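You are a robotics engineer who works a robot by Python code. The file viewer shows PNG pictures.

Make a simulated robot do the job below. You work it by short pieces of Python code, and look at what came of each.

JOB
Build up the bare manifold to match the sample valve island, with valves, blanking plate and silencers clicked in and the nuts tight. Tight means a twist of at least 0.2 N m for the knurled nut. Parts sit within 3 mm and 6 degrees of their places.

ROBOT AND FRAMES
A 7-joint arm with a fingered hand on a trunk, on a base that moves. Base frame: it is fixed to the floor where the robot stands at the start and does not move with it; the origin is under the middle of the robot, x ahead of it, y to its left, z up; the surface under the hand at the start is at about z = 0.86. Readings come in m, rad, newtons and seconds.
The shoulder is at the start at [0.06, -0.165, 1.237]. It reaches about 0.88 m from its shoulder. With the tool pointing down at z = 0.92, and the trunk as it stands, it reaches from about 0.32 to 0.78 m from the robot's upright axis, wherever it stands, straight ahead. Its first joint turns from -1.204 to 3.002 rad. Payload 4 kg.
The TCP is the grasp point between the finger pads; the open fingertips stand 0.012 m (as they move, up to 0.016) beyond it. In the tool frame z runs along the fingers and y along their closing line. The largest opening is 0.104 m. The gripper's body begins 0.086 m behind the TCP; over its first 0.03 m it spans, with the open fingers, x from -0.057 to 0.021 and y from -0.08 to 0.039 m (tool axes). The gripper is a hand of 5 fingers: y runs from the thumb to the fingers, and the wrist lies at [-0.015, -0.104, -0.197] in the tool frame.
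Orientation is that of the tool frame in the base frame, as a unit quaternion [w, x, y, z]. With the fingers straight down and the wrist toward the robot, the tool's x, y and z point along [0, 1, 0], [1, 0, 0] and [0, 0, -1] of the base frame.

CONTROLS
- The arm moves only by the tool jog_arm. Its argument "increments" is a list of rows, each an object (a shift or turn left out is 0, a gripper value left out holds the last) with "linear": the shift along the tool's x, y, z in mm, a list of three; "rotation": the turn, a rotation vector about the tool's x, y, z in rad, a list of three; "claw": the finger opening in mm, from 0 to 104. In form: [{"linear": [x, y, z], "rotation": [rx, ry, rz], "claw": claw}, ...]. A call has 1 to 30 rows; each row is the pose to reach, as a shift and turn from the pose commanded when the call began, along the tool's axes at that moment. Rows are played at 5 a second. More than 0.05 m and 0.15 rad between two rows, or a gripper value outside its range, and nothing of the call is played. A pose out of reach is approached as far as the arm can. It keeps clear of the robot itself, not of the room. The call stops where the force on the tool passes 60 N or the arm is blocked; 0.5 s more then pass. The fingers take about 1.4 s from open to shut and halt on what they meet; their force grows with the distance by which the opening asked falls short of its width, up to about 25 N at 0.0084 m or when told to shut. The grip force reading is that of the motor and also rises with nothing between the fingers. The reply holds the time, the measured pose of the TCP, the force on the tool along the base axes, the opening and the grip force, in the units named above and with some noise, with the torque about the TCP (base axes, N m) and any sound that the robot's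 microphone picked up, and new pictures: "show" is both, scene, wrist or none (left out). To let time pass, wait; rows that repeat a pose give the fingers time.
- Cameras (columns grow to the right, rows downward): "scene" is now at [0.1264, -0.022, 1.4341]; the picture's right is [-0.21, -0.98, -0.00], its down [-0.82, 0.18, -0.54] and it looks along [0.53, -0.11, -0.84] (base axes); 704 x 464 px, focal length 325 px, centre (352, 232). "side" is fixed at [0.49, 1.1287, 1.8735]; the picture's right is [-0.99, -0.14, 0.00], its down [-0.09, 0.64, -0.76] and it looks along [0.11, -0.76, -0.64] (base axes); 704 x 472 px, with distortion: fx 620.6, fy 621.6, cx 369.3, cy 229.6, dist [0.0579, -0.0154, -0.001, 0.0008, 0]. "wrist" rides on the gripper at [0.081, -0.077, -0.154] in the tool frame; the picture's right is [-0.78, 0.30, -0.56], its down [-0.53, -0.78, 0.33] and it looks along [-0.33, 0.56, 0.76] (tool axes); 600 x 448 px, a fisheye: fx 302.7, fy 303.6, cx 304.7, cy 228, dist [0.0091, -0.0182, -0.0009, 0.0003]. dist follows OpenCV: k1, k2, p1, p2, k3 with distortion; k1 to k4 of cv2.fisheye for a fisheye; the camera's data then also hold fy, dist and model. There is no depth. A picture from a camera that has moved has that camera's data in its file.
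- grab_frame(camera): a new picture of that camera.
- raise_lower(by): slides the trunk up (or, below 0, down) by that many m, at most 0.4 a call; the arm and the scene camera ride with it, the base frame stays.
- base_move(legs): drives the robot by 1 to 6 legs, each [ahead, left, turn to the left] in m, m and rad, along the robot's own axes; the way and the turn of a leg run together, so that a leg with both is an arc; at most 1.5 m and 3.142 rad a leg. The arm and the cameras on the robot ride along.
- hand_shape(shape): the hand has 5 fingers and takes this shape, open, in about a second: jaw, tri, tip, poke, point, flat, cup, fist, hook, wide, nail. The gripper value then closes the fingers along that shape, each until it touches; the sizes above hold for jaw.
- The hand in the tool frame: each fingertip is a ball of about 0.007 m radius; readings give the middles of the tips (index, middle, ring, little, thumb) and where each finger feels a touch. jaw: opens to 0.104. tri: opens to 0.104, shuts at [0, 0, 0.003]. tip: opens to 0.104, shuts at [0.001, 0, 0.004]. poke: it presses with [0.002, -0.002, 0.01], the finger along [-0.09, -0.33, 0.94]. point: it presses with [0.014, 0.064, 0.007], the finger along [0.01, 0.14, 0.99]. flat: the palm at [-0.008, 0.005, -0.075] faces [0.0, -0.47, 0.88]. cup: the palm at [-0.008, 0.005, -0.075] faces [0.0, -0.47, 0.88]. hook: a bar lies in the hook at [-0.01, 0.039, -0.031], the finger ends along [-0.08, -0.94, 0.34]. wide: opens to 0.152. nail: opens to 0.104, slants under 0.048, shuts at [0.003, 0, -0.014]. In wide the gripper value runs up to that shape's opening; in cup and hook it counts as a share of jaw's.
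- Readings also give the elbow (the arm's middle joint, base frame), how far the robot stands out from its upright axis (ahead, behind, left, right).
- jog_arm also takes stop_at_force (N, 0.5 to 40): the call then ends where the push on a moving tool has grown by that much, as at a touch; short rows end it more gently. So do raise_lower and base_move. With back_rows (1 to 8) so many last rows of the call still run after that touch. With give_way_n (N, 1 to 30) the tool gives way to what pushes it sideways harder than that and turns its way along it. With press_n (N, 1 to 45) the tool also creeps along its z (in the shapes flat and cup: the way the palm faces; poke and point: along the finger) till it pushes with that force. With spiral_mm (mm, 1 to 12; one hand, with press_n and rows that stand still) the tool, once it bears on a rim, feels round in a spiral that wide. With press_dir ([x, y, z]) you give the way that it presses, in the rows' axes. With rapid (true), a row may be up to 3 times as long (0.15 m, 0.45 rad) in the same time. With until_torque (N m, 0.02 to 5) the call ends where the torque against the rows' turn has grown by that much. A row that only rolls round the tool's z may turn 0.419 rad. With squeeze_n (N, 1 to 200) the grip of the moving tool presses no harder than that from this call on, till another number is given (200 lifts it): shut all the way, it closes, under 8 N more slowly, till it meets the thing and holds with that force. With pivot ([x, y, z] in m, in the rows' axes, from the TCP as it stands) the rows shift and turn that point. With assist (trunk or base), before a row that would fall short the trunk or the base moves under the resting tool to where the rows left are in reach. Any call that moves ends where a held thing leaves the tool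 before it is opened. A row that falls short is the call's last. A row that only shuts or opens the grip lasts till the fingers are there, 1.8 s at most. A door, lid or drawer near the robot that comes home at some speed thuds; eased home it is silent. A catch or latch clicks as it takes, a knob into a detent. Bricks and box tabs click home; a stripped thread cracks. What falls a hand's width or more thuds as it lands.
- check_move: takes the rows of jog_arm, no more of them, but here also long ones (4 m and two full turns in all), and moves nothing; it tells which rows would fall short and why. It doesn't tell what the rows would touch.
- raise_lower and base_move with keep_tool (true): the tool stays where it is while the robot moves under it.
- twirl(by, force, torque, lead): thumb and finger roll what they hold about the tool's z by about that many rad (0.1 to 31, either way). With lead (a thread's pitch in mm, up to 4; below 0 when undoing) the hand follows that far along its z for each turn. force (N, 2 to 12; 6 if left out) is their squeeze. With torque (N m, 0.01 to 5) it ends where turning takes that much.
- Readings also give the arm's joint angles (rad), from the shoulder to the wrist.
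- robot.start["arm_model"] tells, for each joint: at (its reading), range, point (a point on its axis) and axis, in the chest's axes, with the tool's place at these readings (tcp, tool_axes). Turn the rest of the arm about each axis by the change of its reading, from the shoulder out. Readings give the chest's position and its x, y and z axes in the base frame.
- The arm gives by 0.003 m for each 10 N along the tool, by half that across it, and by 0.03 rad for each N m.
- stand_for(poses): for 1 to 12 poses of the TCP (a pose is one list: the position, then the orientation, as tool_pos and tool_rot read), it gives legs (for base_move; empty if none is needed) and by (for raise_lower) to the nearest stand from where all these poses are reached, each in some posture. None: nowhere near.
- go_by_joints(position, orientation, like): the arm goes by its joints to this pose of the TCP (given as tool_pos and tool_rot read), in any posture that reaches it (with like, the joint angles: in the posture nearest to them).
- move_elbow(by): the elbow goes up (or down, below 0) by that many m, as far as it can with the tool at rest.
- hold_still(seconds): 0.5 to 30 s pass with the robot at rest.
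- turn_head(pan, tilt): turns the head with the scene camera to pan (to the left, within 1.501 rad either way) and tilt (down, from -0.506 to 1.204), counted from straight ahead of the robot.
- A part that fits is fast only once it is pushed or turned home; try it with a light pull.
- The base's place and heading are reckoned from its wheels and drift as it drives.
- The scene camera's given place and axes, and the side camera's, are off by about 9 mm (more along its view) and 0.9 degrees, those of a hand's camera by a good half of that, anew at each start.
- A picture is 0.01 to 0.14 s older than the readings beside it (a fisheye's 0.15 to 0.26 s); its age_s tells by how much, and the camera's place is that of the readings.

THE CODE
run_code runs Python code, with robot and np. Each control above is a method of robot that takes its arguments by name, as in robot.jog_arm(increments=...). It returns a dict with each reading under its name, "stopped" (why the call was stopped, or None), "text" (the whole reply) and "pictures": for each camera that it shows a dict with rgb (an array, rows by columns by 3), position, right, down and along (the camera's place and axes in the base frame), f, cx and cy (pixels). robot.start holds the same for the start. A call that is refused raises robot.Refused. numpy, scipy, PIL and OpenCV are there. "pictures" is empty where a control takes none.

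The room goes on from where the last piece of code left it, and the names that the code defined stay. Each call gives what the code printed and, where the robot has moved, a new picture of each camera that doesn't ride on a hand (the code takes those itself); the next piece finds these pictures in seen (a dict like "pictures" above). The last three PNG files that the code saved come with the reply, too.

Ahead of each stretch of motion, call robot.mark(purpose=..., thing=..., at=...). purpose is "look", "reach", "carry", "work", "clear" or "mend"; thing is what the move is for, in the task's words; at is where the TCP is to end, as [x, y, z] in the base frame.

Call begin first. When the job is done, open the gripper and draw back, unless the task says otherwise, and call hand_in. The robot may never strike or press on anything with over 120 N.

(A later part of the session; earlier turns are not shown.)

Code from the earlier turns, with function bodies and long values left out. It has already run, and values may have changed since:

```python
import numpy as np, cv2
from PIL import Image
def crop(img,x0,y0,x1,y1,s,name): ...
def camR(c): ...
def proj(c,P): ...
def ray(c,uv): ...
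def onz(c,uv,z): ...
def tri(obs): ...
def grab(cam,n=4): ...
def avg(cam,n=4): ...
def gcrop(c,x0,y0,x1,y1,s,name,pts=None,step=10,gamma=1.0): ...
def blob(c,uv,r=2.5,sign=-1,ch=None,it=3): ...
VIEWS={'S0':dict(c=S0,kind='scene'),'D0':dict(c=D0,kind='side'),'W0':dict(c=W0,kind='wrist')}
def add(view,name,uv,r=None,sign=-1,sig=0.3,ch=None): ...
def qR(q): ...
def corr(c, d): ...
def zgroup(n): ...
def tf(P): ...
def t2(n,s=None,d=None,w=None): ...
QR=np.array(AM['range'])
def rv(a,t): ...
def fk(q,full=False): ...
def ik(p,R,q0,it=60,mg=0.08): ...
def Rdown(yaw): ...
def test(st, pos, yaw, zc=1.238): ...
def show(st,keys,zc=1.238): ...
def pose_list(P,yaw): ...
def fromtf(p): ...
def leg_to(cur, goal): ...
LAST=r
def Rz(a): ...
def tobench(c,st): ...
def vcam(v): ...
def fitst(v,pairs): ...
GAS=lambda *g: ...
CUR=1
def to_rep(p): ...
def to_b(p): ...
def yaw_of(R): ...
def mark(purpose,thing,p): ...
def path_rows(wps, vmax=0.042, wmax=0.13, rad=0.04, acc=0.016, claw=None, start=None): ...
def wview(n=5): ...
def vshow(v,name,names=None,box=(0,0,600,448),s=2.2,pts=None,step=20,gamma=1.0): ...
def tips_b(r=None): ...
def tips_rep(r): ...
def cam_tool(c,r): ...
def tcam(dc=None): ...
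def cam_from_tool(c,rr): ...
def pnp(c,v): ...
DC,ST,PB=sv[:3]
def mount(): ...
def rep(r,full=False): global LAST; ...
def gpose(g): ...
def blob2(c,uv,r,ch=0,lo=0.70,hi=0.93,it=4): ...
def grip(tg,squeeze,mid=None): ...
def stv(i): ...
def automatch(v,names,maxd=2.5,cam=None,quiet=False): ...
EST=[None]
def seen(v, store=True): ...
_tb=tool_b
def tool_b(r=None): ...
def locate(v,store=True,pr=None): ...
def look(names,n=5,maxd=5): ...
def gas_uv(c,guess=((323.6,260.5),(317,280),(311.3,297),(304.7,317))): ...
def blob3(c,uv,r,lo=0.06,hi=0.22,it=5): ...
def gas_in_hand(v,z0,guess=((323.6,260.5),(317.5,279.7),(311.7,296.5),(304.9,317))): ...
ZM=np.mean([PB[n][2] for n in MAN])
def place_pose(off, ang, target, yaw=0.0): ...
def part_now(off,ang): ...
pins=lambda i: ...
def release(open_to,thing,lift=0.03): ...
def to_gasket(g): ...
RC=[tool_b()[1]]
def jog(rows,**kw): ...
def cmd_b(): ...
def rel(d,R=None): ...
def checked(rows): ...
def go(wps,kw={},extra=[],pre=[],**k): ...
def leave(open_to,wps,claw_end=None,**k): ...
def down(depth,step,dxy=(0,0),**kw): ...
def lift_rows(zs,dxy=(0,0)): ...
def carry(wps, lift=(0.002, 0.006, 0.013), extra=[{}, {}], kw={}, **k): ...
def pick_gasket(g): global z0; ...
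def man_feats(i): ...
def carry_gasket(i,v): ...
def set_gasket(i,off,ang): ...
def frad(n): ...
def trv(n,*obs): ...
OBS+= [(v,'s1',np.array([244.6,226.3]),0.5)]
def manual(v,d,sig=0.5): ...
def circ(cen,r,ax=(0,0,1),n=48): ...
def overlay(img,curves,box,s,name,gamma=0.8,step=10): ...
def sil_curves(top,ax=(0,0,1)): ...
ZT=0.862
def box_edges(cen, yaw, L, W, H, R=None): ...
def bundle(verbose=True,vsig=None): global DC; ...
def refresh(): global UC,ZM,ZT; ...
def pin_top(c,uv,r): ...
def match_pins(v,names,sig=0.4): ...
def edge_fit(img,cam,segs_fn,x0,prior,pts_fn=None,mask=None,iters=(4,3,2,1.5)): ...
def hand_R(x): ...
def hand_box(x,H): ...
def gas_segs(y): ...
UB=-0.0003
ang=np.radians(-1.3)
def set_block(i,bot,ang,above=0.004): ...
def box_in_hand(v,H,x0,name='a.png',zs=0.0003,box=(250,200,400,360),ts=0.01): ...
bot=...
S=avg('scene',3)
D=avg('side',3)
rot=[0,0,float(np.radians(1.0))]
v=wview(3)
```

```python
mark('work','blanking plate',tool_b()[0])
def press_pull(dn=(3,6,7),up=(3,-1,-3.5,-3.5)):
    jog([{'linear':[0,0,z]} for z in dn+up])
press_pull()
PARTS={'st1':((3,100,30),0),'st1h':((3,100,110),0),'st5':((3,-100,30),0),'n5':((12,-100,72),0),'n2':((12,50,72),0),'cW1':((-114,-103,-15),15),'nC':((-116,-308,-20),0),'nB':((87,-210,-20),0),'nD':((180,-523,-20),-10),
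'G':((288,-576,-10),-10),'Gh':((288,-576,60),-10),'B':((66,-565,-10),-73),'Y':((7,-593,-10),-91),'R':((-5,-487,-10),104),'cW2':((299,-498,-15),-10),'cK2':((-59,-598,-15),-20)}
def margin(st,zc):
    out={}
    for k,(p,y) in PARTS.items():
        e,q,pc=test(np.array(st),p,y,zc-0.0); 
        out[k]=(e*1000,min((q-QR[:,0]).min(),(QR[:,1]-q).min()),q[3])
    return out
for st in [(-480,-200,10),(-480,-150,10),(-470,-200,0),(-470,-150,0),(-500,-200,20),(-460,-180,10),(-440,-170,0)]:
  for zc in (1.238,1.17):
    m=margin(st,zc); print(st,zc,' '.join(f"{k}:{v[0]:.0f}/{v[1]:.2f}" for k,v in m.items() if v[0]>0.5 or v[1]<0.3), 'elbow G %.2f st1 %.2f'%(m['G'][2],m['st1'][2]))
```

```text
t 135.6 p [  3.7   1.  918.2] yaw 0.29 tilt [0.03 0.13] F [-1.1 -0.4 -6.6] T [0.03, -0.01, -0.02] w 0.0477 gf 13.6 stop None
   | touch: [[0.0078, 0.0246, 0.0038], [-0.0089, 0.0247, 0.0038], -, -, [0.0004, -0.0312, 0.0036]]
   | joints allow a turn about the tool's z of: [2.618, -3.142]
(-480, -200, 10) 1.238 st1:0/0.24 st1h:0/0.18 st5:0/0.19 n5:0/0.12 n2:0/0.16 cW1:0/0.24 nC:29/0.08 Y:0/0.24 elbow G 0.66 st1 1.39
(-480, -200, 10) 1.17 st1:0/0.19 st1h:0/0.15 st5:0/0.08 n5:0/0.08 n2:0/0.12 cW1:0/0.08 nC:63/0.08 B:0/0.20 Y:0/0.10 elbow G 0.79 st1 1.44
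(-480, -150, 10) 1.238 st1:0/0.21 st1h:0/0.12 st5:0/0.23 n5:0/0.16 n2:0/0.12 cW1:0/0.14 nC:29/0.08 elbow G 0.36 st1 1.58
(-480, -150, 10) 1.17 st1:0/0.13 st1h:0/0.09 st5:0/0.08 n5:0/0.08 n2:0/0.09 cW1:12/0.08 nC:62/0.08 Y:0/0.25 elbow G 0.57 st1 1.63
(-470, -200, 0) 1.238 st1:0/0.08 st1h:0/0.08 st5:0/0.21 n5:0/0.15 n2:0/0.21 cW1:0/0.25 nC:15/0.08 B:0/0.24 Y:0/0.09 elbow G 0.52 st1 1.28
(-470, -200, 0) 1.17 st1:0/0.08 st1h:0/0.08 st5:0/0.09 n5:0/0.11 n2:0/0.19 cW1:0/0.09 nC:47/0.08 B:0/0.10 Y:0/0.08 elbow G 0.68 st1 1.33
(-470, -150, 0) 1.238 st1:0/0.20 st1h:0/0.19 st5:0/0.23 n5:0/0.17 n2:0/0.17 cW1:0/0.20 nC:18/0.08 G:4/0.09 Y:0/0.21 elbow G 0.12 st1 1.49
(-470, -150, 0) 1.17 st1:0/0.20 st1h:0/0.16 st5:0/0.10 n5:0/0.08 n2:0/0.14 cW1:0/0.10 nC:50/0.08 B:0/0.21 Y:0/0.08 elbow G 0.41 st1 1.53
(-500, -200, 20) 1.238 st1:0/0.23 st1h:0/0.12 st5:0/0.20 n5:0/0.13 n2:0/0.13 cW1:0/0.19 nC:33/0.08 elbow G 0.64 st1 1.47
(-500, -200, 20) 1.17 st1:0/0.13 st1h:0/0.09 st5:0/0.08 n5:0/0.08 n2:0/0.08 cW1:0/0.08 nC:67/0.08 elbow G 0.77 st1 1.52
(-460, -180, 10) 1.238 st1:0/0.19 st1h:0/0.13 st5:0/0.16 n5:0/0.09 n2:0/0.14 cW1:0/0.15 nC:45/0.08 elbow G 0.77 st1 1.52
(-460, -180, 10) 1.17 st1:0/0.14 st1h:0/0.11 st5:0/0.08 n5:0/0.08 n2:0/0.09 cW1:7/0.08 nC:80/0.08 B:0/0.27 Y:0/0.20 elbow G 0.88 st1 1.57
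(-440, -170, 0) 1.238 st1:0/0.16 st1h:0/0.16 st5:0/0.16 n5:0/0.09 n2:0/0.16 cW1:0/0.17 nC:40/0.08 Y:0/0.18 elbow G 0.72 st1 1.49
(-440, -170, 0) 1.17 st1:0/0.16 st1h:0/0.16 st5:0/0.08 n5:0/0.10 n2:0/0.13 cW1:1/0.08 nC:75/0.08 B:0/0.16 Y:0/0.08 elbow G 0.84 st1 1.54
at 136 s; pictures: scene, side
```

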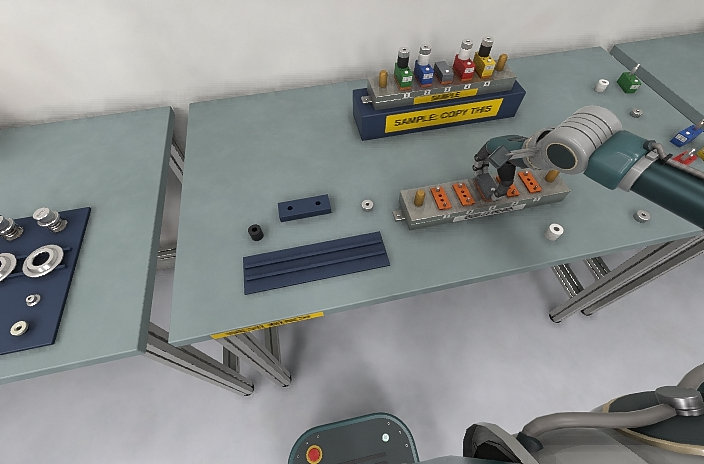

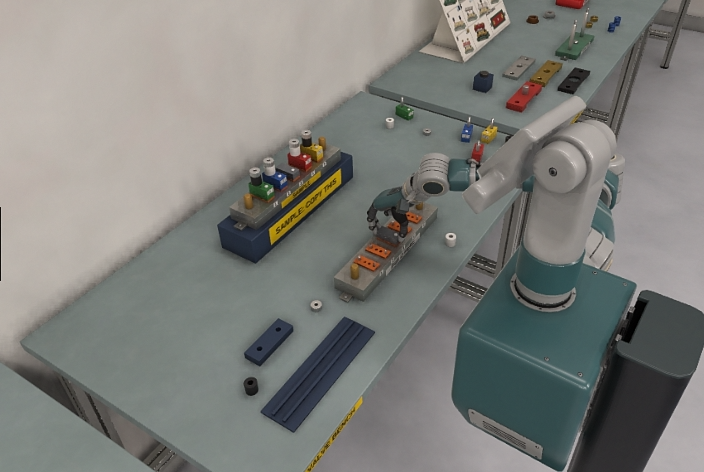

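```python
p,R=tool_b(); mark('clear','blanking plate',p+[0,0,0.085])
go([(p+[0,0,0.085],0)],pre=[{'claw':68}],acc=0.014)
def drive(u,v_,h,thing):
    global CUR
    goal=to_rep((u,v_,0)); cur=np.array(LAST['robot x, y, heading']); leg=leg_to(cur,[goal[0],goal[1],ST[CUR][2]+np.radians(h)])
    p,R=tool_b(); b0=to_b(np.r_[cur[:2],0]); dh=np.radians(h)-(cur[2]-ST[CUR][2]); pe=np.r_[u,v_,0]+Rz(dh)@(p-b0); print(leg,pe)
    mark('reach',thing,pe)
    r=robot.base_move(legs=[leg]); ST[CUR+1]=ST[CUR].copy(); CUR+=1; rep(r); RC[0]=_tb()[1]; print(r['robot x, y, heading'])
drive(-0.485,-0.18,15,'yellow valve')
S2=avg('scene',4); VIEWS['S2']=dict(c=S2,kind='scene',st=CUR,d=np.zeros(6))
vshow('S2','a.png',['nA','nB','nC','nD','cW1','cW2','cK1','cK2','dG','dB','dR','dY','cRL'],box=(0,0,704,464),s=2)
```

```text
t 139.9 p [   3.9    0.4 1006.3] yaw 0.23 tilt [0.14 0.15] F [-0.6 -0.2 -0.3] T [0.03, 0.0, -0.02] w 0.0699 gf 0.1 stop None
   | joints allow a turn about the tool's z of: [2.618, -3.142]
[-0.05142688727484144, -0.5668825449506917, 0.27691426513802586] [ 0.1089 -0.4132  1.0063]
t 144.7 p [ 108.  -421.5 1006.2] yaw 16.25 tilt [0.08 0.2 ] F [0.1 0.4 0.7] T [0.0, -0.04, -0.01] w 0.0699 gf 0.1 stop None
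[0.0794, 0.0645, -0.182]
at 145 s; pictures: scene, side, a.png
```

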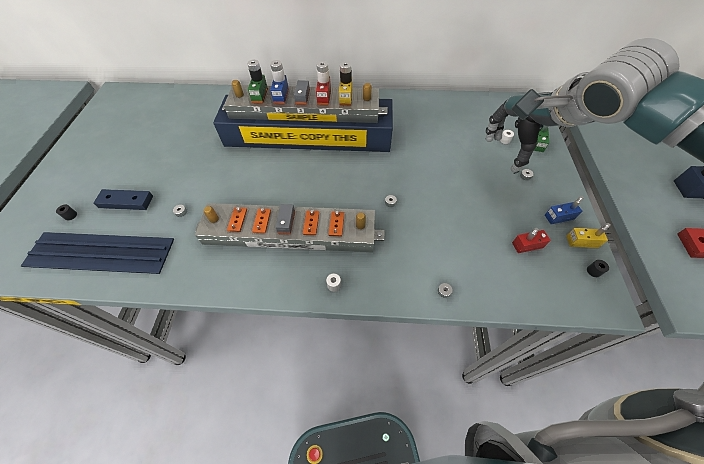

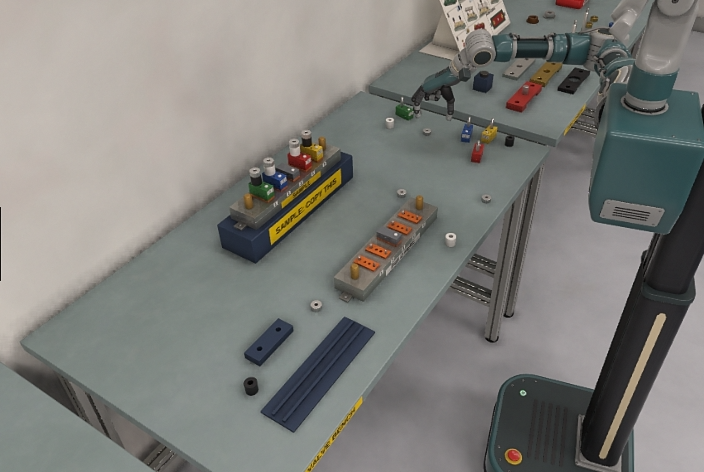

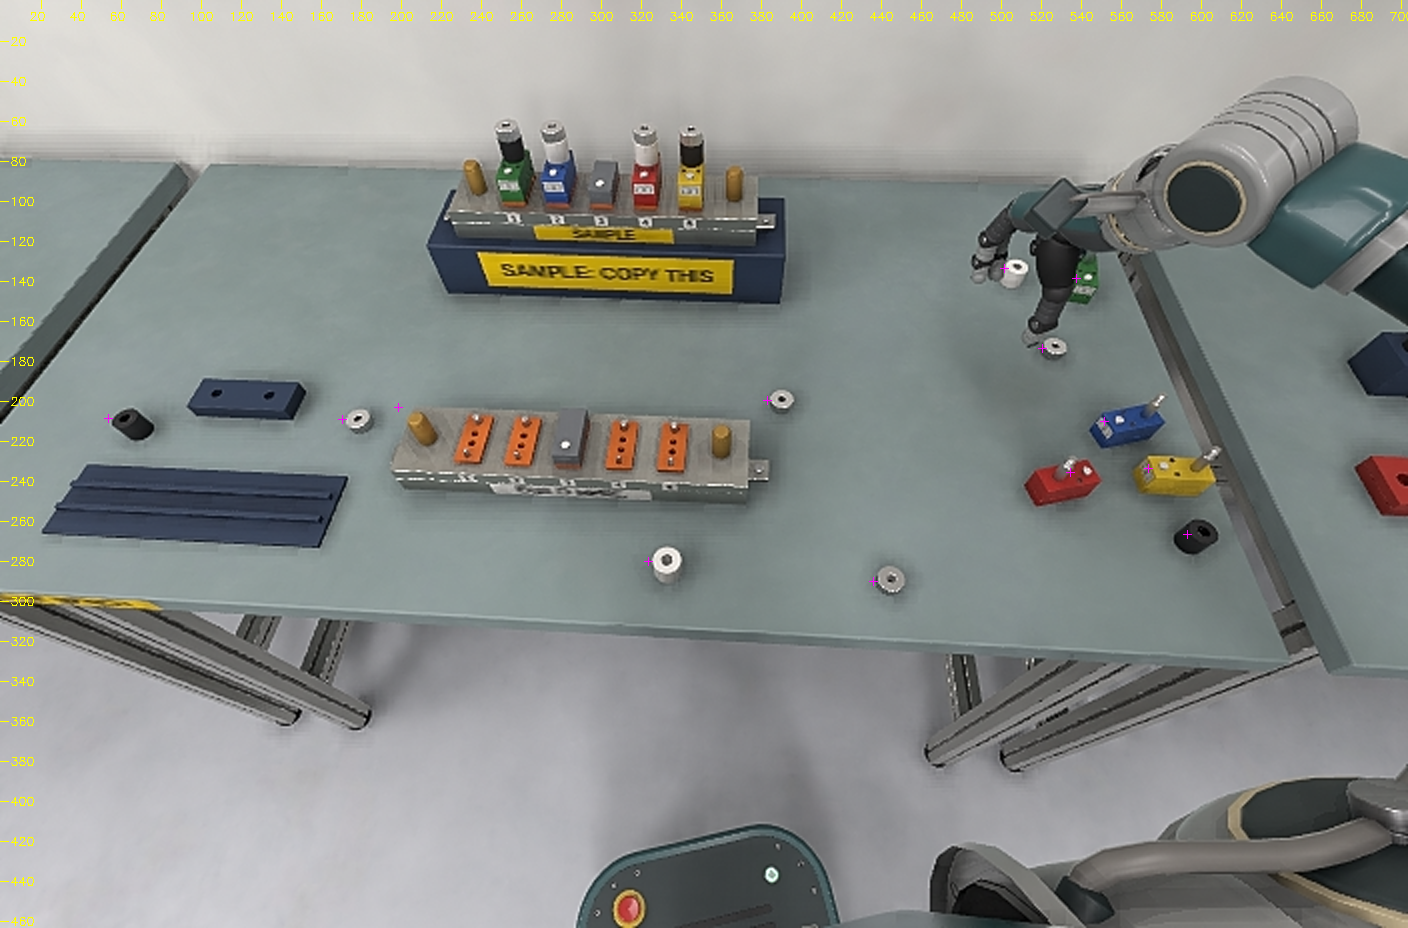

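```python
print(fitst('S2',[('nA',(178.7,208.3)),('nB',(390,198.7)),('nC',(445,288.7)),('cW1',(332.7,279.3)),('dB',(558.5,209.5))]),ST)
automatch('S2',['nA','nB','nC','nD','cW1','cW2','cK1','cK2','dB','dR','dY'])
bundle(False); refresh(); print(ST,ZM,DC); RC[0]=_tb()[1]
c=vcam('S2'); print([(o[1],np.round(proj(c,PB[o[1]])[0]-o[2],2).tolist()) for o in OBS if o[0]=='S2'])
def valve_segs(y,cam,H=0.029,L=0.056,W=0.026):
    R=Rz(y[2]); f=lambda a,b,z:np.r_[y[0],y[1],y[3]]+R@[a*L/2,b*W/2,-z]
    cp=R.T@(cam['position']-np.r_[y[0],y[1],y[3]]); S=[]
    cs=[(1,1),(1,-1),(-1,-1),(-1,1)]
    vis={0:cp[0]>L/2+0.02,1:cp[1]<-W/2-0.02,2:cp[0]<-L/2-0.02,3:cp[1]>W/2+0.02}
    for k in range(4):
        a,b=cs[k],cs[(k+1)%4]; S.append((f(*a,0),f(*b,0)))
        if vis[k]: S.append((f(*a,H),f(*b,H)))
        if vis[k] or vis[(k-1)%4]: S.append((f(*a,0),f(*a,H)))
    return S
VAL={}
ims=[]
for k,yaw in (('Y',-91),('R',104),('B',-73),('G',-10)):
    d=PB['d'+k]; a=np.radians(yaw); y0=np.r_[d[:2]+0.018*np.array([np.cos(a),np.sin(a)]),a,d[2]-0.003]
    c=vcam('W0'); y,_,e=edge_fit(c['rgb'],c,lambda y:valve_segs(y,c),y0,np.array([.003,.003,.1,.0005]))
    VAL[k]=y; print(k,y,np.degrees(y[2]),e,Rz(-y[2])@(d-np.r_[y[:2],y[3]]))
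    u_=proj(c,np.r_[y[:2],y[3]])[0]; ims.append(overlay(c,[proj(c,np.linspace(a,b,5)) for a,b in valve_segs(y,c)],(u_[0]-35,u_[1]-35,int(u_[0]-35)+70,int(u_[1]-35)+70),7,None))
Image.fromarray(np.vstack([np.hstack(ims[:2]),np.hstack(ims[2:])])).save('a.png')
c=vcam('S2'); overlay(c,[proj(c,np.linspace(a,b,5)) for k in VAL for a,b in valve_segs(VAL[k],c)],(500,185,630,290),9,'b.png')
```

```text
[-0.3186  0.0188  0.2016  0.2159 -0.2897 -0.0049 -0.1236 -0.1109  0.5674 -0.3781] {0: array([ 0.6018,  0.0177, -0.4315]), 1: array([ 0.6026,  0.0294, -0.4379]), 2: array([ 0.5989,  0.0138, -0.4369])}
{0: array([ 0.6023,  0.0173, -0.4315]), 1: array([ 0.6026,  0.0288, -0.438 ]), 2: array([ 0.598 ,  0.0133, -0.4353])} 0.8952674449656796 {'scene': array([-0.0001,  0.0013,  0.0081,  0.003 , -0.011 , -0.0029]), 'side': array([ 0.0028,  0.0003, -0.0091, -0.0033, -0.004 ,  0.0068]), 'wrist': array([-0.0087,  0.002 ,  0.0045,  0.0027,  0.0069,  0.0021])}
[('nA', [0.05, 0.11]), ('nB', [-0.02, 0.05]), ('nC', [-0.03, -0.12]), ('nD', [0.06, 0.15]), ('cW1', [-0.0, 0.1]), ('cW2', [-0.17, -0.02]), ('cK1', [-0.07, -0.15]), ('cK2', [-0.12, -0.1]), ('dB', [0.03, -0.05]), ('dR', [-0.1, -0.16]), ('dY', [0.21, 0.18])]
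Y [ 0.0073 -0.5959 -1.5579  0.8893] -89.26168347292243 0.4138738442318072 [-0.0184  0.0002  0.003 ]
Traceback (most recent call last):
  File "code72", line 20, in <module>
    c=vcam('W0'); y,_,e=edge_fit(c['rgb'],c,lambda y:valve_segs(y,c),y0,np.array([.003,.003,.1,.0005]))
                        ~~~~~~~~^^^^^^^^^^^^^^^^^^^^^^^^^^^^^^^^^^^^^^^^^^^^^^^^^^^^^^^^^^^^^^^^^^^^^^^
  File "code64", line 40, in edge_fit
    s=least_squares(res,x,loss='cauchy',x_scale=prior); x=s.x
  File "code64", line 36, in res
    S=segs_fn(y); P=np.array([S[k][0]+(S[k][1]-S[k][0])*t for k,t,_,_,_ in obs]); q=proj(cam,P)
                              ~^^^
IndexError: list index out of range
at 145 s; pictures: none, as the robot has not moved
```

```python
def valve_segs(y,cam,y0=None,H=0.029,L=0.056,W=0.026):
    y0=y if y0 is None else y0
    R=Rz(y[2]); f=lambda a,b,z:np.r_[y[0],y[1],y[3]]+R@[a*L/2,b*W/2,-z]
    cp=Rz(-y0[2])@(cam['position']-np.r_[y0[0],y0[1],y0[3]]); S=[]
    cs=[(1,1),(1,-1),(-1,-1),(-1,1)]
    vis={0:cp[0]>L/2+0.02,1:cp[1]<-W/2-0.02,2:cp[0]<-L/2-0.02,3:cp[1]>W/2+0.02}
    for k in range(4):
        a,b=cs[k],cs[(k+1)%4]; S.append((f(*a,0),f(*b,0)))
        if vis[k]: S.append((f(*a,H),f(*b,H)))
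        if vis[k] or vis[(k-1)%4]: S.append((f(*a,0),f(*a,H)))
    return S
ims=[]
for k,yaw in (('Y',-91),('R',104),('B',-73),('G',-10)):
    d=PB['d'+k]; a=np.radians(yaw); y0=np.r_[d[:2]+0.018*np.array([np.cos(a),np.sin(a)]),a,d[2]-0.003]
    c=vcam('W0'); y,_,e=edge_fit(c['rgb'],c,lambda y:valve_segs(y,c,y0),y0,np.array([.003,.003,.1,.0005]),iters=(3,2,1.5))
    VAL[k]=y; print(k,y,np.degrees(y[2]),e,Rz(-y[2])@(d-np.r_[y[:2],y[3]]),'height',y[3]-ZT)
    u_=proj(c,np.r_[y[:2],y[3]])[0].astype(int); ims.append(overlay(c,[proj(c,np.linspace(a,b,5)) for a,b in valve_segs(y,c)],(u_[0]-35,u_[1]-35,u_[0]+35,u_[1]+35),7,None))
Image.fromarray(np.vstack([np.hstack(ims[:2]),np.hstack(ims[2:])])).save('a.png')
c=vcam('S2'); _=overlay(c,[proj(c,np.linspace(a,b,5)) for k in VAL for a,b in valve_segs(VAL[k],c)],(500,185,630,290),9,'b.png')
```

```text
Y [ 0.0073 -0.5959 -1.5579  0.8893] -89.26138414153716 0.4143604987236492 [-0.0184  0.0002  0.003 ] height 0.029266268821524832
R [-0.0066 -0.4846  1.8512  0.8892] 106.06747492349602 0.2599870057168643 [-0.0179  0.0004  0.0031] height 0.02908882423171555
B [ 0.0673 -0.5678 -1.2884  0.8893] -73.82167176162311 0.11352035939468312 [-0.0183 -0.0003  0.003 ] height 0.02922031844299111
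G [ 0.2935 -0.5774 -0.2081  0.8893] -11.924371553212232 0.22892227464794107 [-0.0187  0.      0.003 ] height 0.02922842642171808
at 145 s; pictures: a.png, b.png
```

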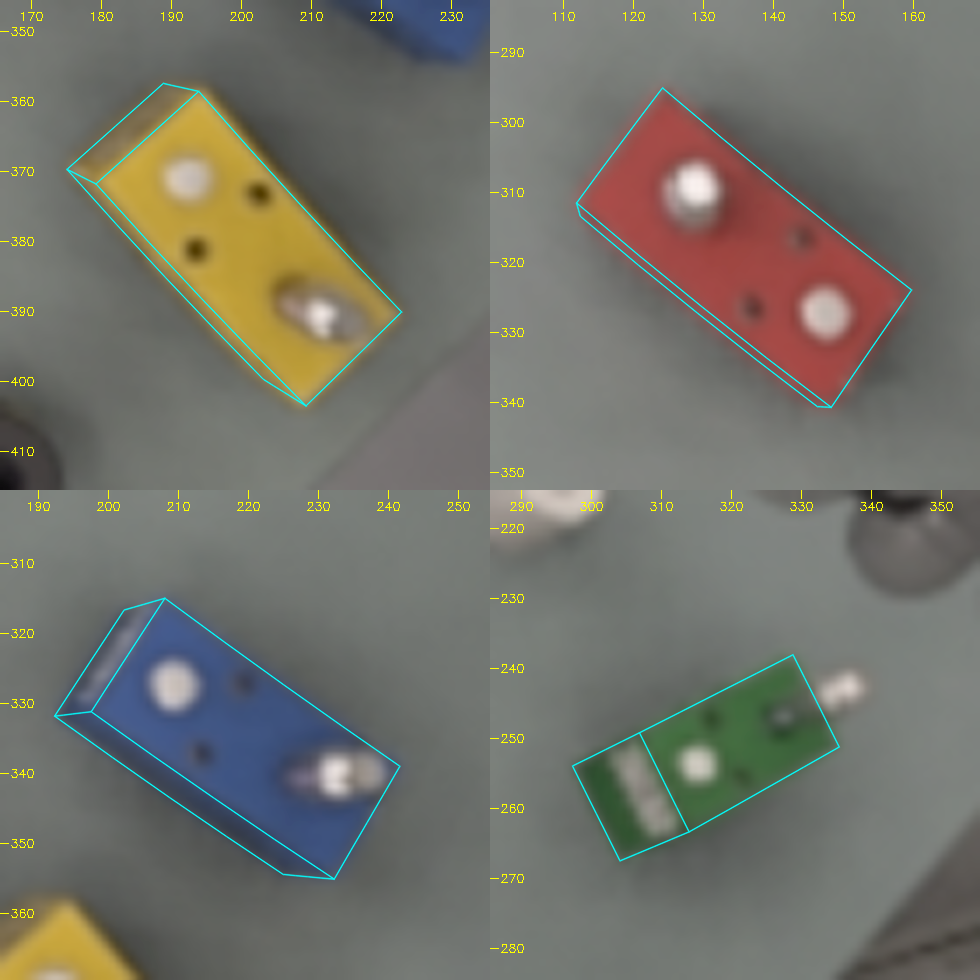

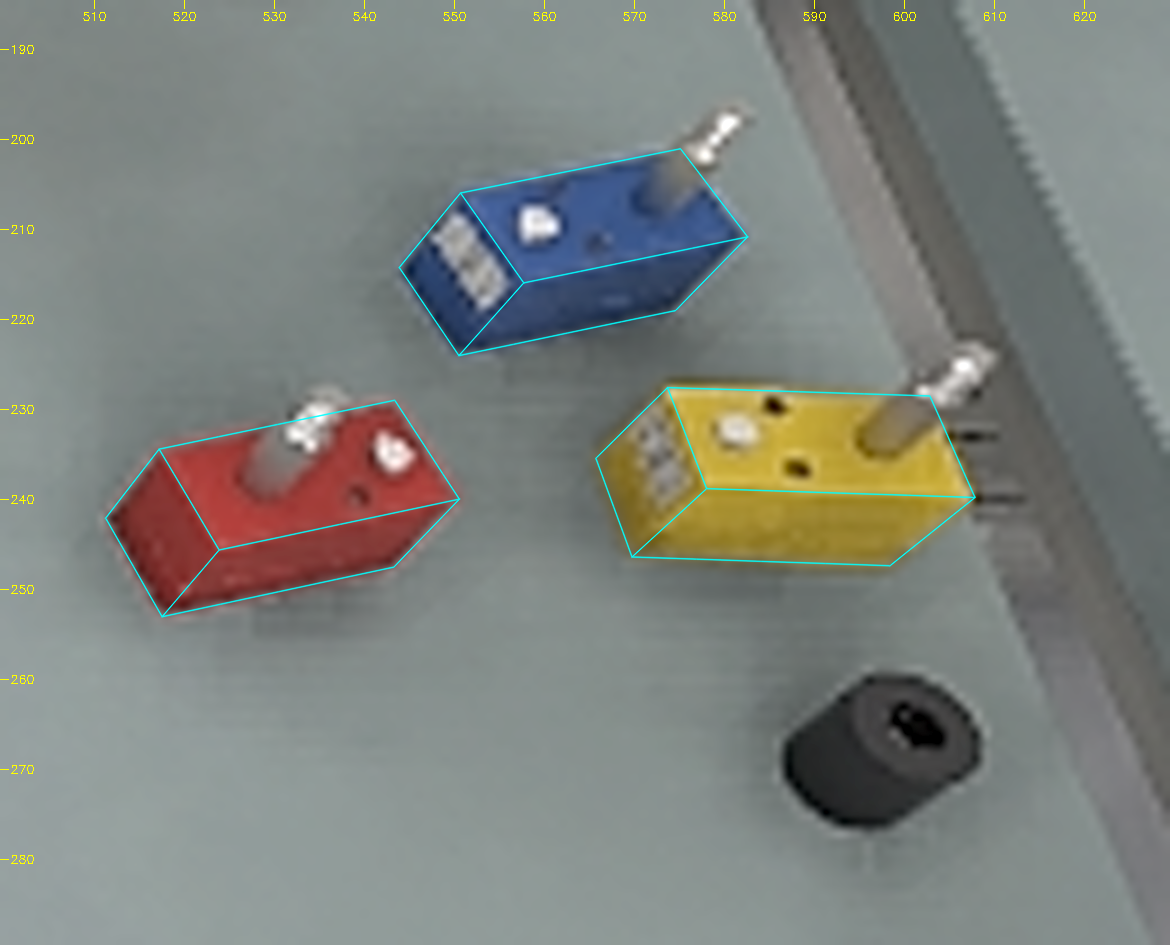

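```python
def vtarget(k,dz): y=VAL[k]; return np.r_[y[:2],y[3]+dz]+Rz(y[2])@[0.0025,0,0]
def look_valve(k,n=4,name='a.png'):
    # relative pose of the valve from the hand picture, moved into the estimate of the hand's pose
    v=wview(n); c=vcam(v); y0=VAL[k].copy()
    segs=lambda y:[s for s in valve_segs(y,c,y0)]
    y,pts,e=edge_fit(c['rgb'],c,segs,y0,np.array([.003,.003,.05,.0007]),iters=(6,4,2,1.5))
    tc=tcam(); R=camR(c)@camR(tc).T; p=c['position']-R@tc['position']
    p=p-np.r_[y[:2]-y0[:2],y[3]-y0[3]]; VAL[k][2]=y[2]; EST[0]=(LAST,p,R)
    print(k,'offset',np.round((y-y0)*1000,1),'e %.2f'%e,'hand',np.round(p*1000,1))
    overlay(c,[proj(c,np.linspace(a,b,5)) for a,b in segs(y)],(220,190,390,370),6,name,gamma=0.8); return v
a=VAL['Y'][2]; tg=vtarget('Y',0.018); mark('reach','yellow valve',vtarget('Y',-0.004))
rows=path_rows([(np.r_[tg[:2],0.97],a,0.04),(vtarget('Y',-0.004),a)],start=cmd_b()); checked(rows)
go([(np.r_[tg[:2],0.975],a,0.035),(tg,a)],claw=[(0,70),(1,72)],acc=0.012,extra=[{},{}])
v=look_valve('Y')
```

```text
t 149.1 p [   7.8 -598.3  909.1] yaw -89.51 tilt [0.13 0.08] F [-0.1 -0.9  0.1] T [-0.01, 0.03, 0.02] w 0.0734 gf 0.0 stop None
   | mean force: [-0.15, 0.08, 0.06]
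   | joints allow a turn about the tool's z of: [1.222, -3.665]
Y offset [-0.3 -1.3 -9.1  0. ] e 0.33 hand [   7.8 -597.9  909.3]
at 149 s; pictures: scene, side, a.png
```

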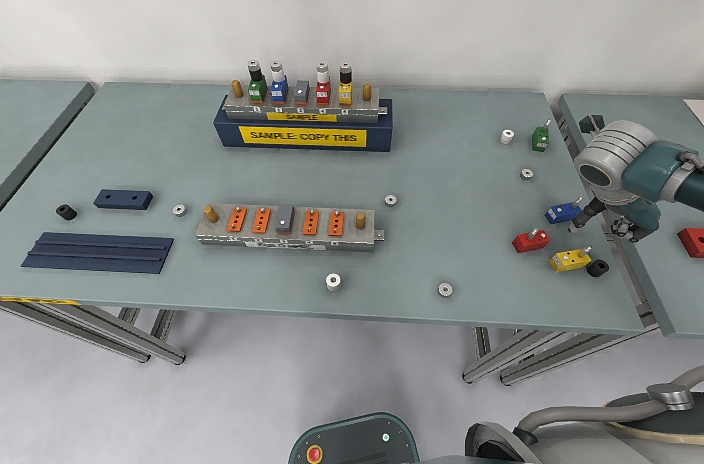

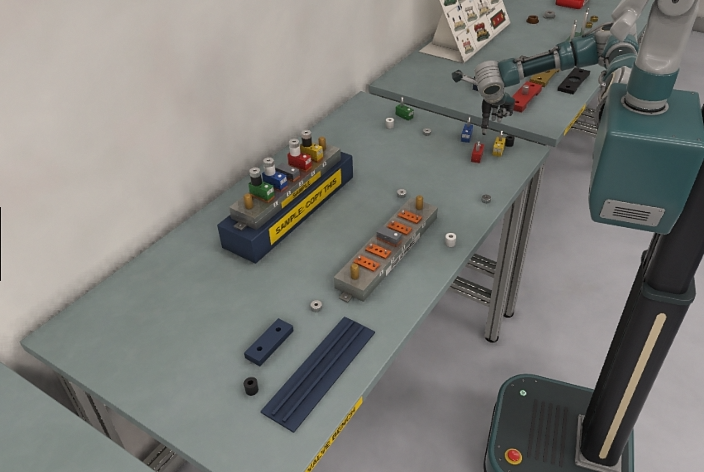

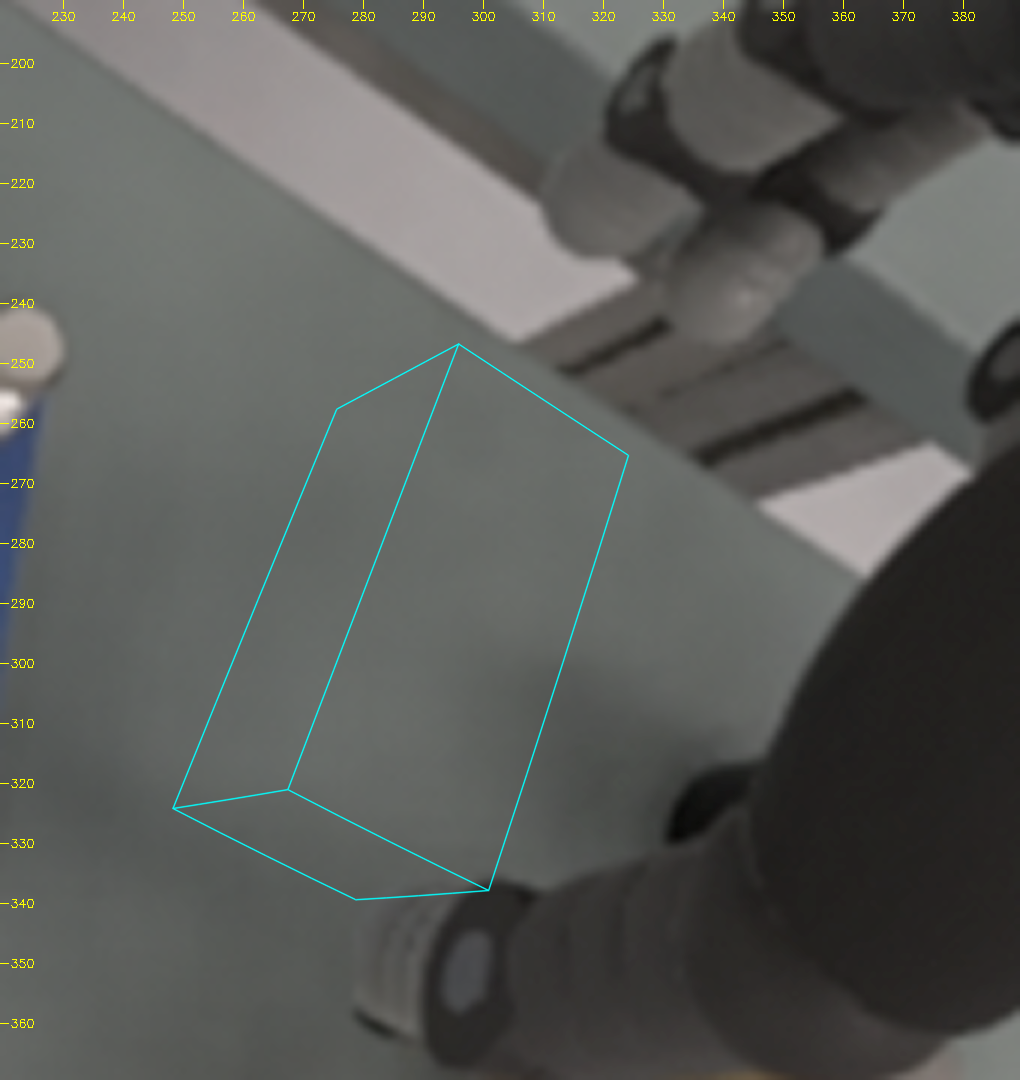

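```python
print(LAST['text']); 
S3=avg('scene',4); VIEWS['S3']=dict(c=S3,kind='scene',st=CUR,d=np.zeros(6)); D3=avg('side',4); VIEWS['D3']=dict(c=D3,kind='side',st=0,d=np.zeros(6))
c=vcam('S3'); overlay(c,[proj(c,np.linspace(a,b,5)) for k in 'RB' for a,b in valve_segs(VAL[k],c)],(500,170,670,290),7,'a.png')
vshow(v,'b.png',['dB','dR','nD','cK2'],s=2)
gcrop(D3,440,50,550,175,9,'c.png')
for r_ in rows: print(np.round(r_['linear']),np.round(r_['rotation'],2))
```

```text
time: 149.1
tool_pos: [0.3528, -0.5325, 0.9091]
tool_rot: [-0.001, 0.977, -0.212, 0.0]
force: [-0.5, -0.8, 0.1]
mean force: [-0.15, 0.08, 0.06]
ft_torque: [-0.01, 0.03, 0.02]
width: 0.0734
grasp_force: 0.0
shape: tri
fingertips: [[0.0092, 0.0433, 0.0046], [-0.0089, 0.0429, 0.0039], [-0.0245, -0.007, -0.0551], [-0.0363, -0.0082, -0.0622], [0.0, -0.0438, 0.0029]]
joint angles: [0.298, 1.497, -0.637, 1.815, 0.874, -1.627, 2.197]
elbow: [0.0764, -0.4463, 1.209]
joints allow a turn about the tool's z of: [1.222, -3.665]
trunk travel left (down, up): [-0.734, 0.176]
robot x, y, heading: [0.0794, 0.0643, -0.182]
stands out: [0.438, 0.24, 0.24, 0.61]
chest position: [0.0802, 0.0601, 1.2383]
chest axes: [[0.9845, -0.1755, -0.0013], [0.1755, 0.9845, 0.0042], [0.0005, -0.0044, 1.0]]
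head pan, tilt: [-0.208, 0.998]
[-3. -3.  1.] [-0.   -0.    0.03]
[-10.  -9.   2.] [-0.   -0.    0.12]
[-21. -20.   5.] [-0.   -0.    0.25]
[-32. -30.   7.] [-0.   -0.    0.38]
[-44. -40.  10.] [-0.  -0.   0.5]
[-55. -51.  12.] [-0.   -0.    0.63]
[-66. -61.  15.] [-0.   -0.    0.76]
[-77. -71.  17.] [-0.   -0.    0.89]
[-88. -81.  20.] [-0.   -0.    1.02]
[-99. -92.  22.] [-0.   -0.    1.15]
[-110. -102.   25.] [-0.   -0.    1.28]
[-121. -112.   27.] [-0.   -0.    1.41]
[-132. -123.   30.] [-0.   -0.    1.53]
[-144. -133.   35.] [-0.   -0.    1.66]
[-155. -143.   50.] [-0.   -0.    1.79]
[-159. -147.   88.] [-0.   -0.    1.84]
[-159. -147.  112.] [-0.   -0.    1.84]
[-159. -147.  120.] [-0.   -0.    1.84]
at 149 s; pictures: a.png, b.png, c.png
```

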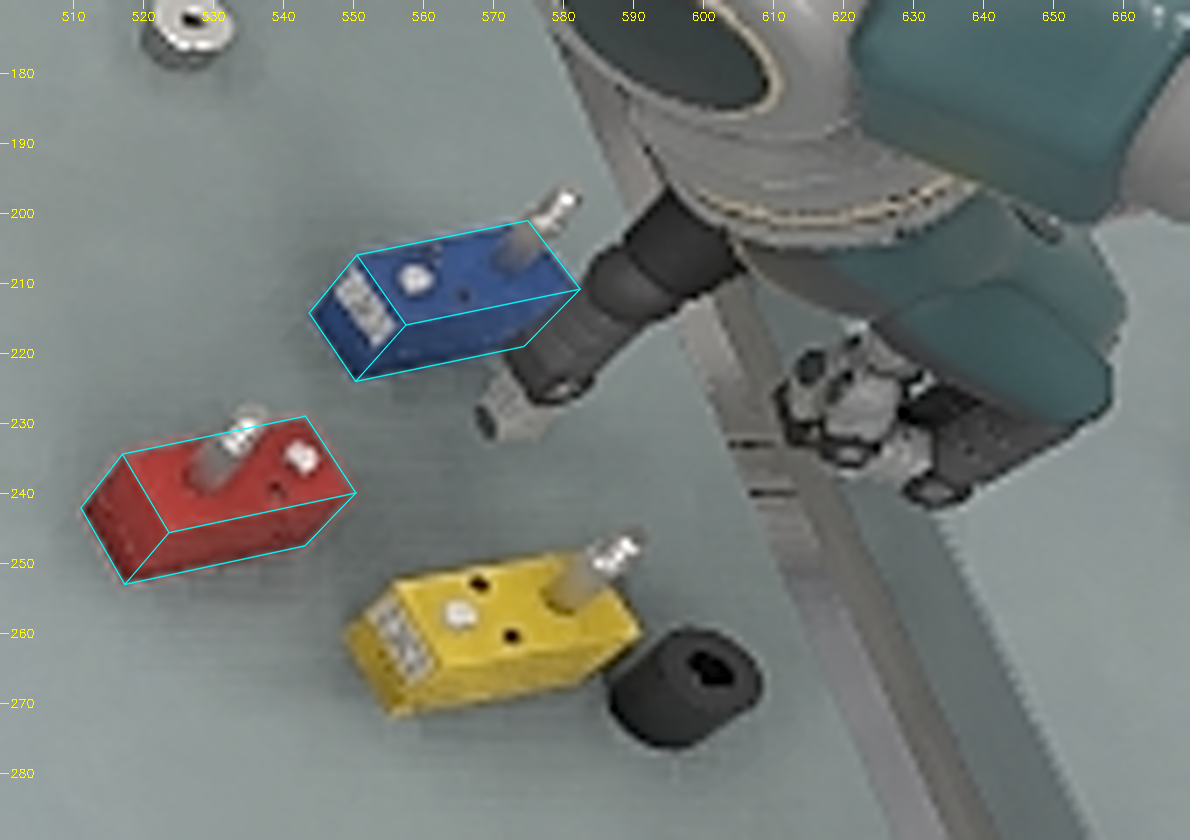

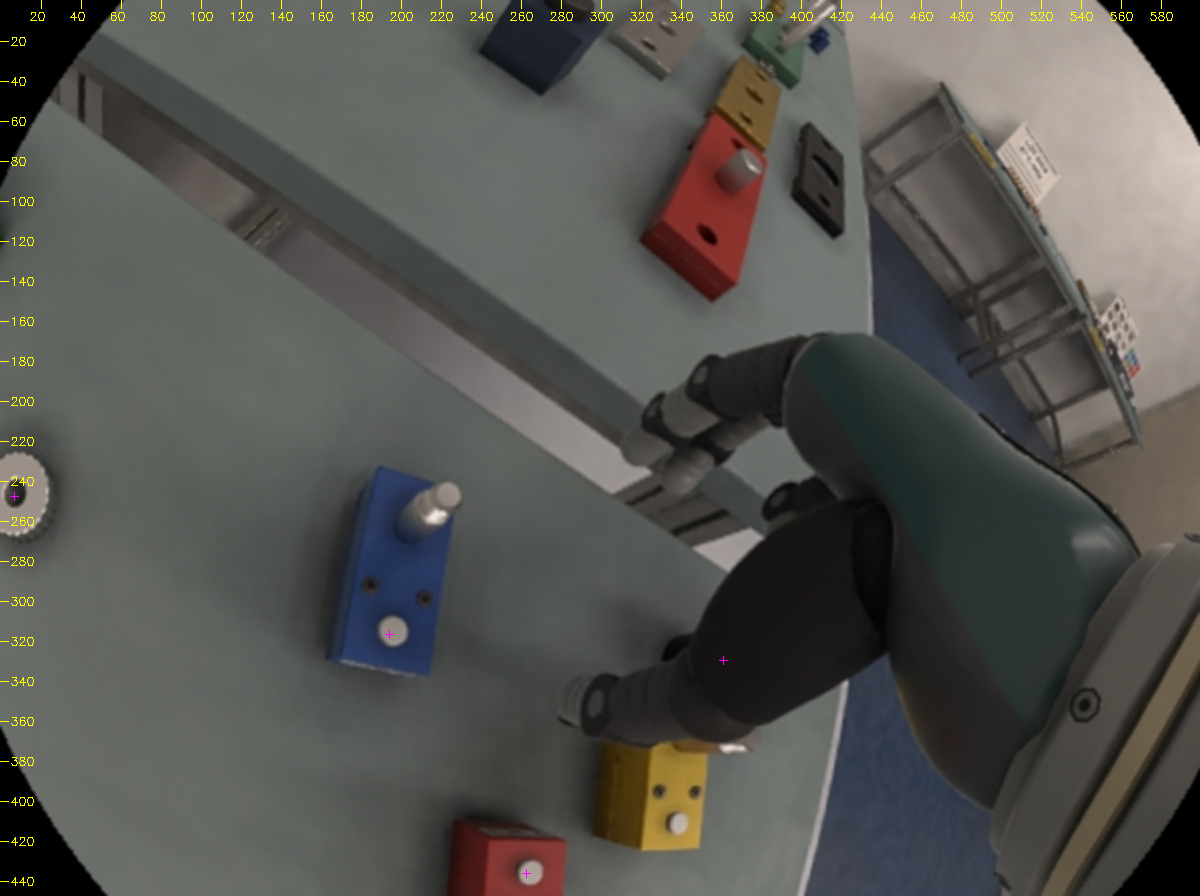

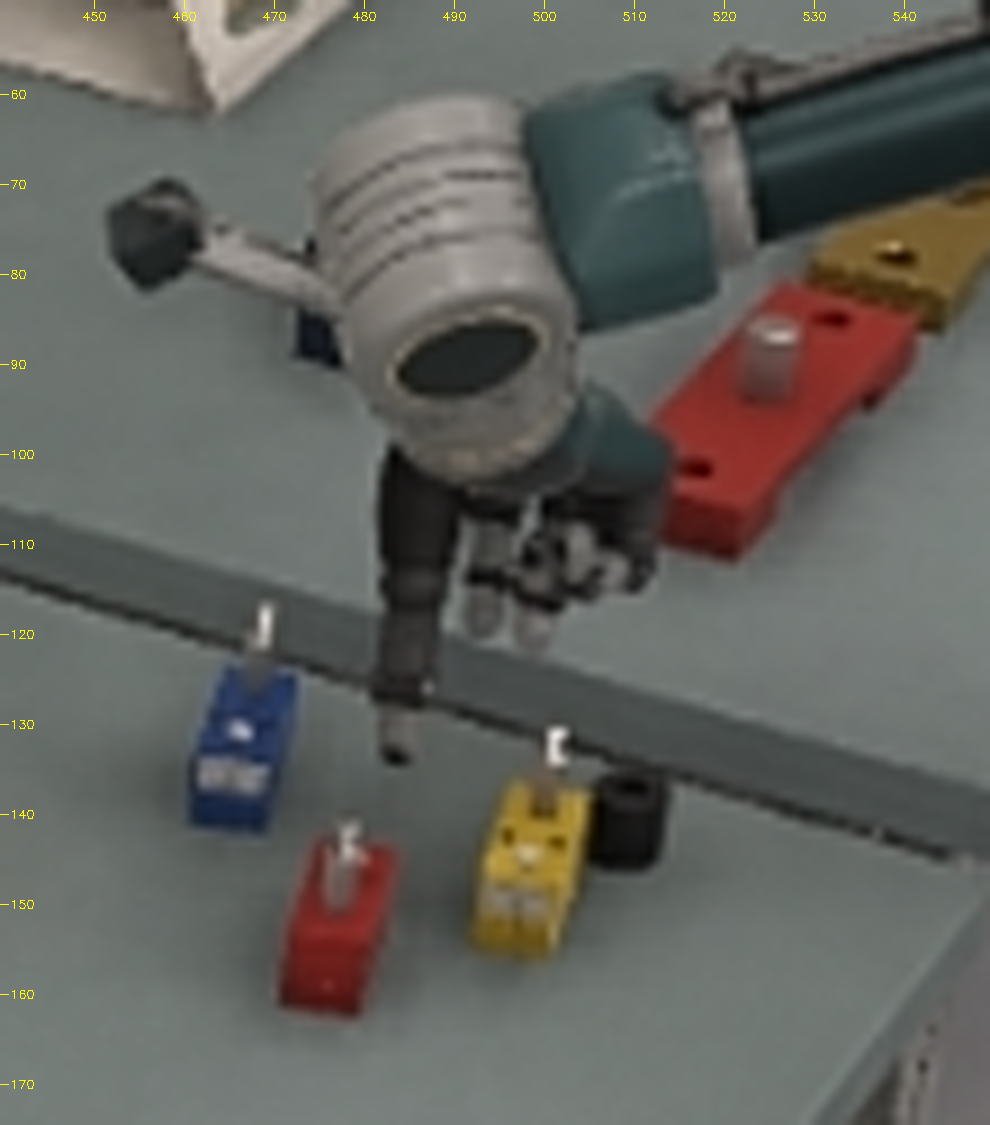

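```python
automatch(v,['dB','dR','nD'],5); locate(v)
dY=trv('dY',('S3',blob(S3,(565.2,257.3),3,1,2)),(v,blob(VIEWS[v]['c'],(338.7,411.3),6,1,2)),('D3',(498.2,144.5)))
OBS[:]=[o for o in OBS if o[1] not in('dY','hY1','hY2')]; PB['dY']=dY
a=np.radians(-75); y0=np.r_[dY[:2]+0.0183*np.array([np.cos(a),np.sin(a)]),a,0.8893]
c=vcam('S3'); y,_,e=edge_fit(c['rgb'],c,lambda y:valve_segs(y,c,y0),y0,np.array([.003,.003,.1,.0003]),iters=(3,2,1.5)); VAL['Y']=y; print(y,np.degrees(y[2]),e,PB['cK2'])
overlay(c,[proj(c,np.linspace(a,b,5)) for a,b in valve_segs(y,c)],(540,235,620,285),12,'a.png')
c=vcam(v); overlay(c,[proj(c,np.linspace(a,b,5)) for a,b in valve_segs(y,c)],(280,340,390,440),8,'b.png')
for w in (0.066,0.072):
    for sx in (0.009,-0.009):
        t=np.r_[y[:2],0]+Rz(y[2])@[0.0025+w/2+0.007,sx,0]; print(w,sx,np.linalg.norm((t-PB['cK2'])[:2])-0.0125-0.007)
```

```text
W46 seen [   7.9 -598.3  907.9] yaw -89.51 tilt [0.14 0.09] n 2 rms 0.08 d [-1.3  0.9  0.5 -0.  -0.3  0.1]
dY [ -50.1 -530.5  892. ] [array([0.1, 0.1]), array([-0.2,  0.1]), array([-0., -0.])]
[-0.0457 -0.548  -1.3325  0.8893] -76.34632006736594 0.1072587403223434 [-0.0591 -0.5979  0.8835]
0.066 0.009 0.014392720246369863
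0.066 -0.009 -0.003473702316716347
0.072 0.009 0.014274708418181643
0.072 -0.009 -0.0037248087026583764
at 149 s; pictures: a.png, b.png
```

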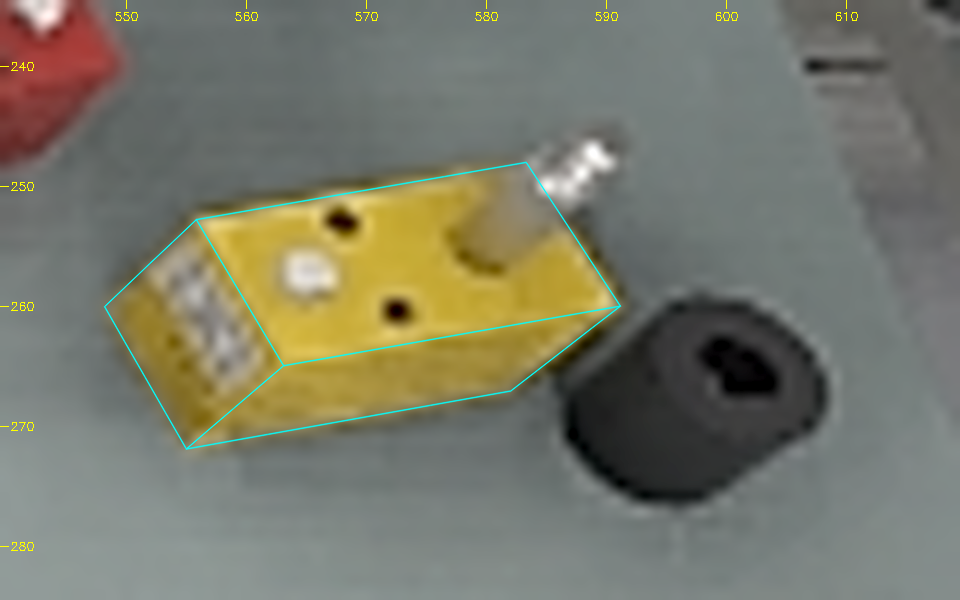

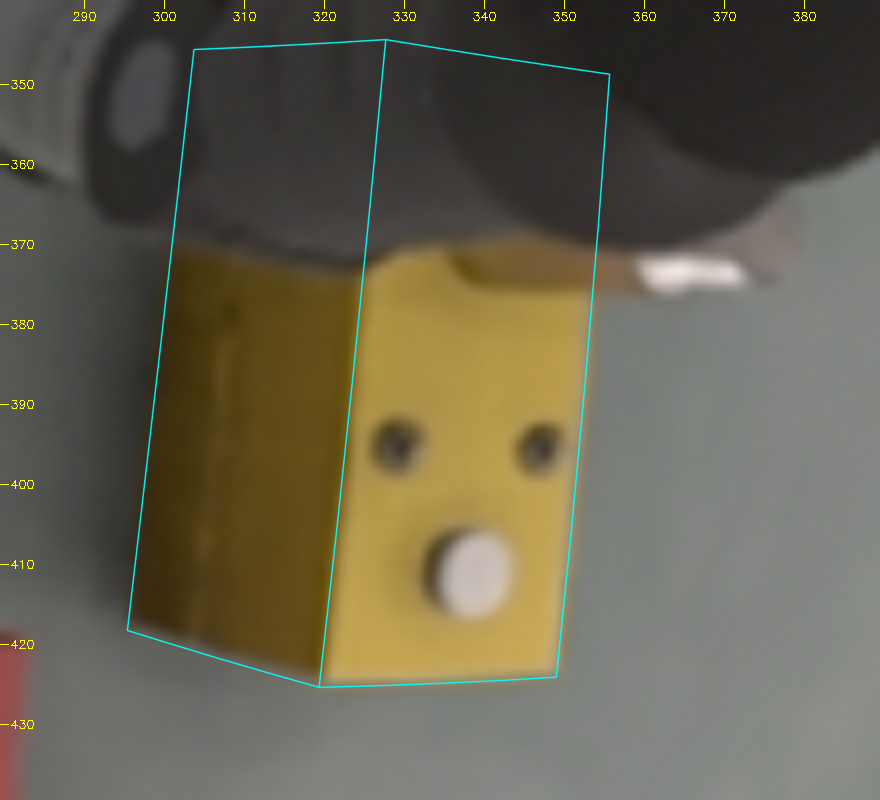

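```python
p,R=tool_b(); a=VAL['B'][2]; tg=vtarget('B',0.018); mark('reach','blue valve',vtarget('B',-0.004))
go([(np.r_[p[:2],0.957],yaw_of(R),0.015),(np.r_[tg[:2],0.957],a,0.015),(tg,a)],vmax=0.022,acc=0.010,extra=[{},{}])
v=look_valve('B')
```

```text
t 151.4 p [  67.3 -570.5  905.8] yaw -73.71 tilt [-0.19  0.02] F [-0.2 -0.4 -1.2] T [0.01, 0.0, -0.02] w 0.0734 gf 0.0 stop None
   | mean force: [0.19, 0.16, -0.24]
   | joints allow a turn about the tool's z of: [1.571, -1.222]
B offset [-1.2 -0.7  2.3 -1.8] e 0.26 hand [  67.8 -569.8  906.8]
at 151 s; pictures: scene, side, a.png
```

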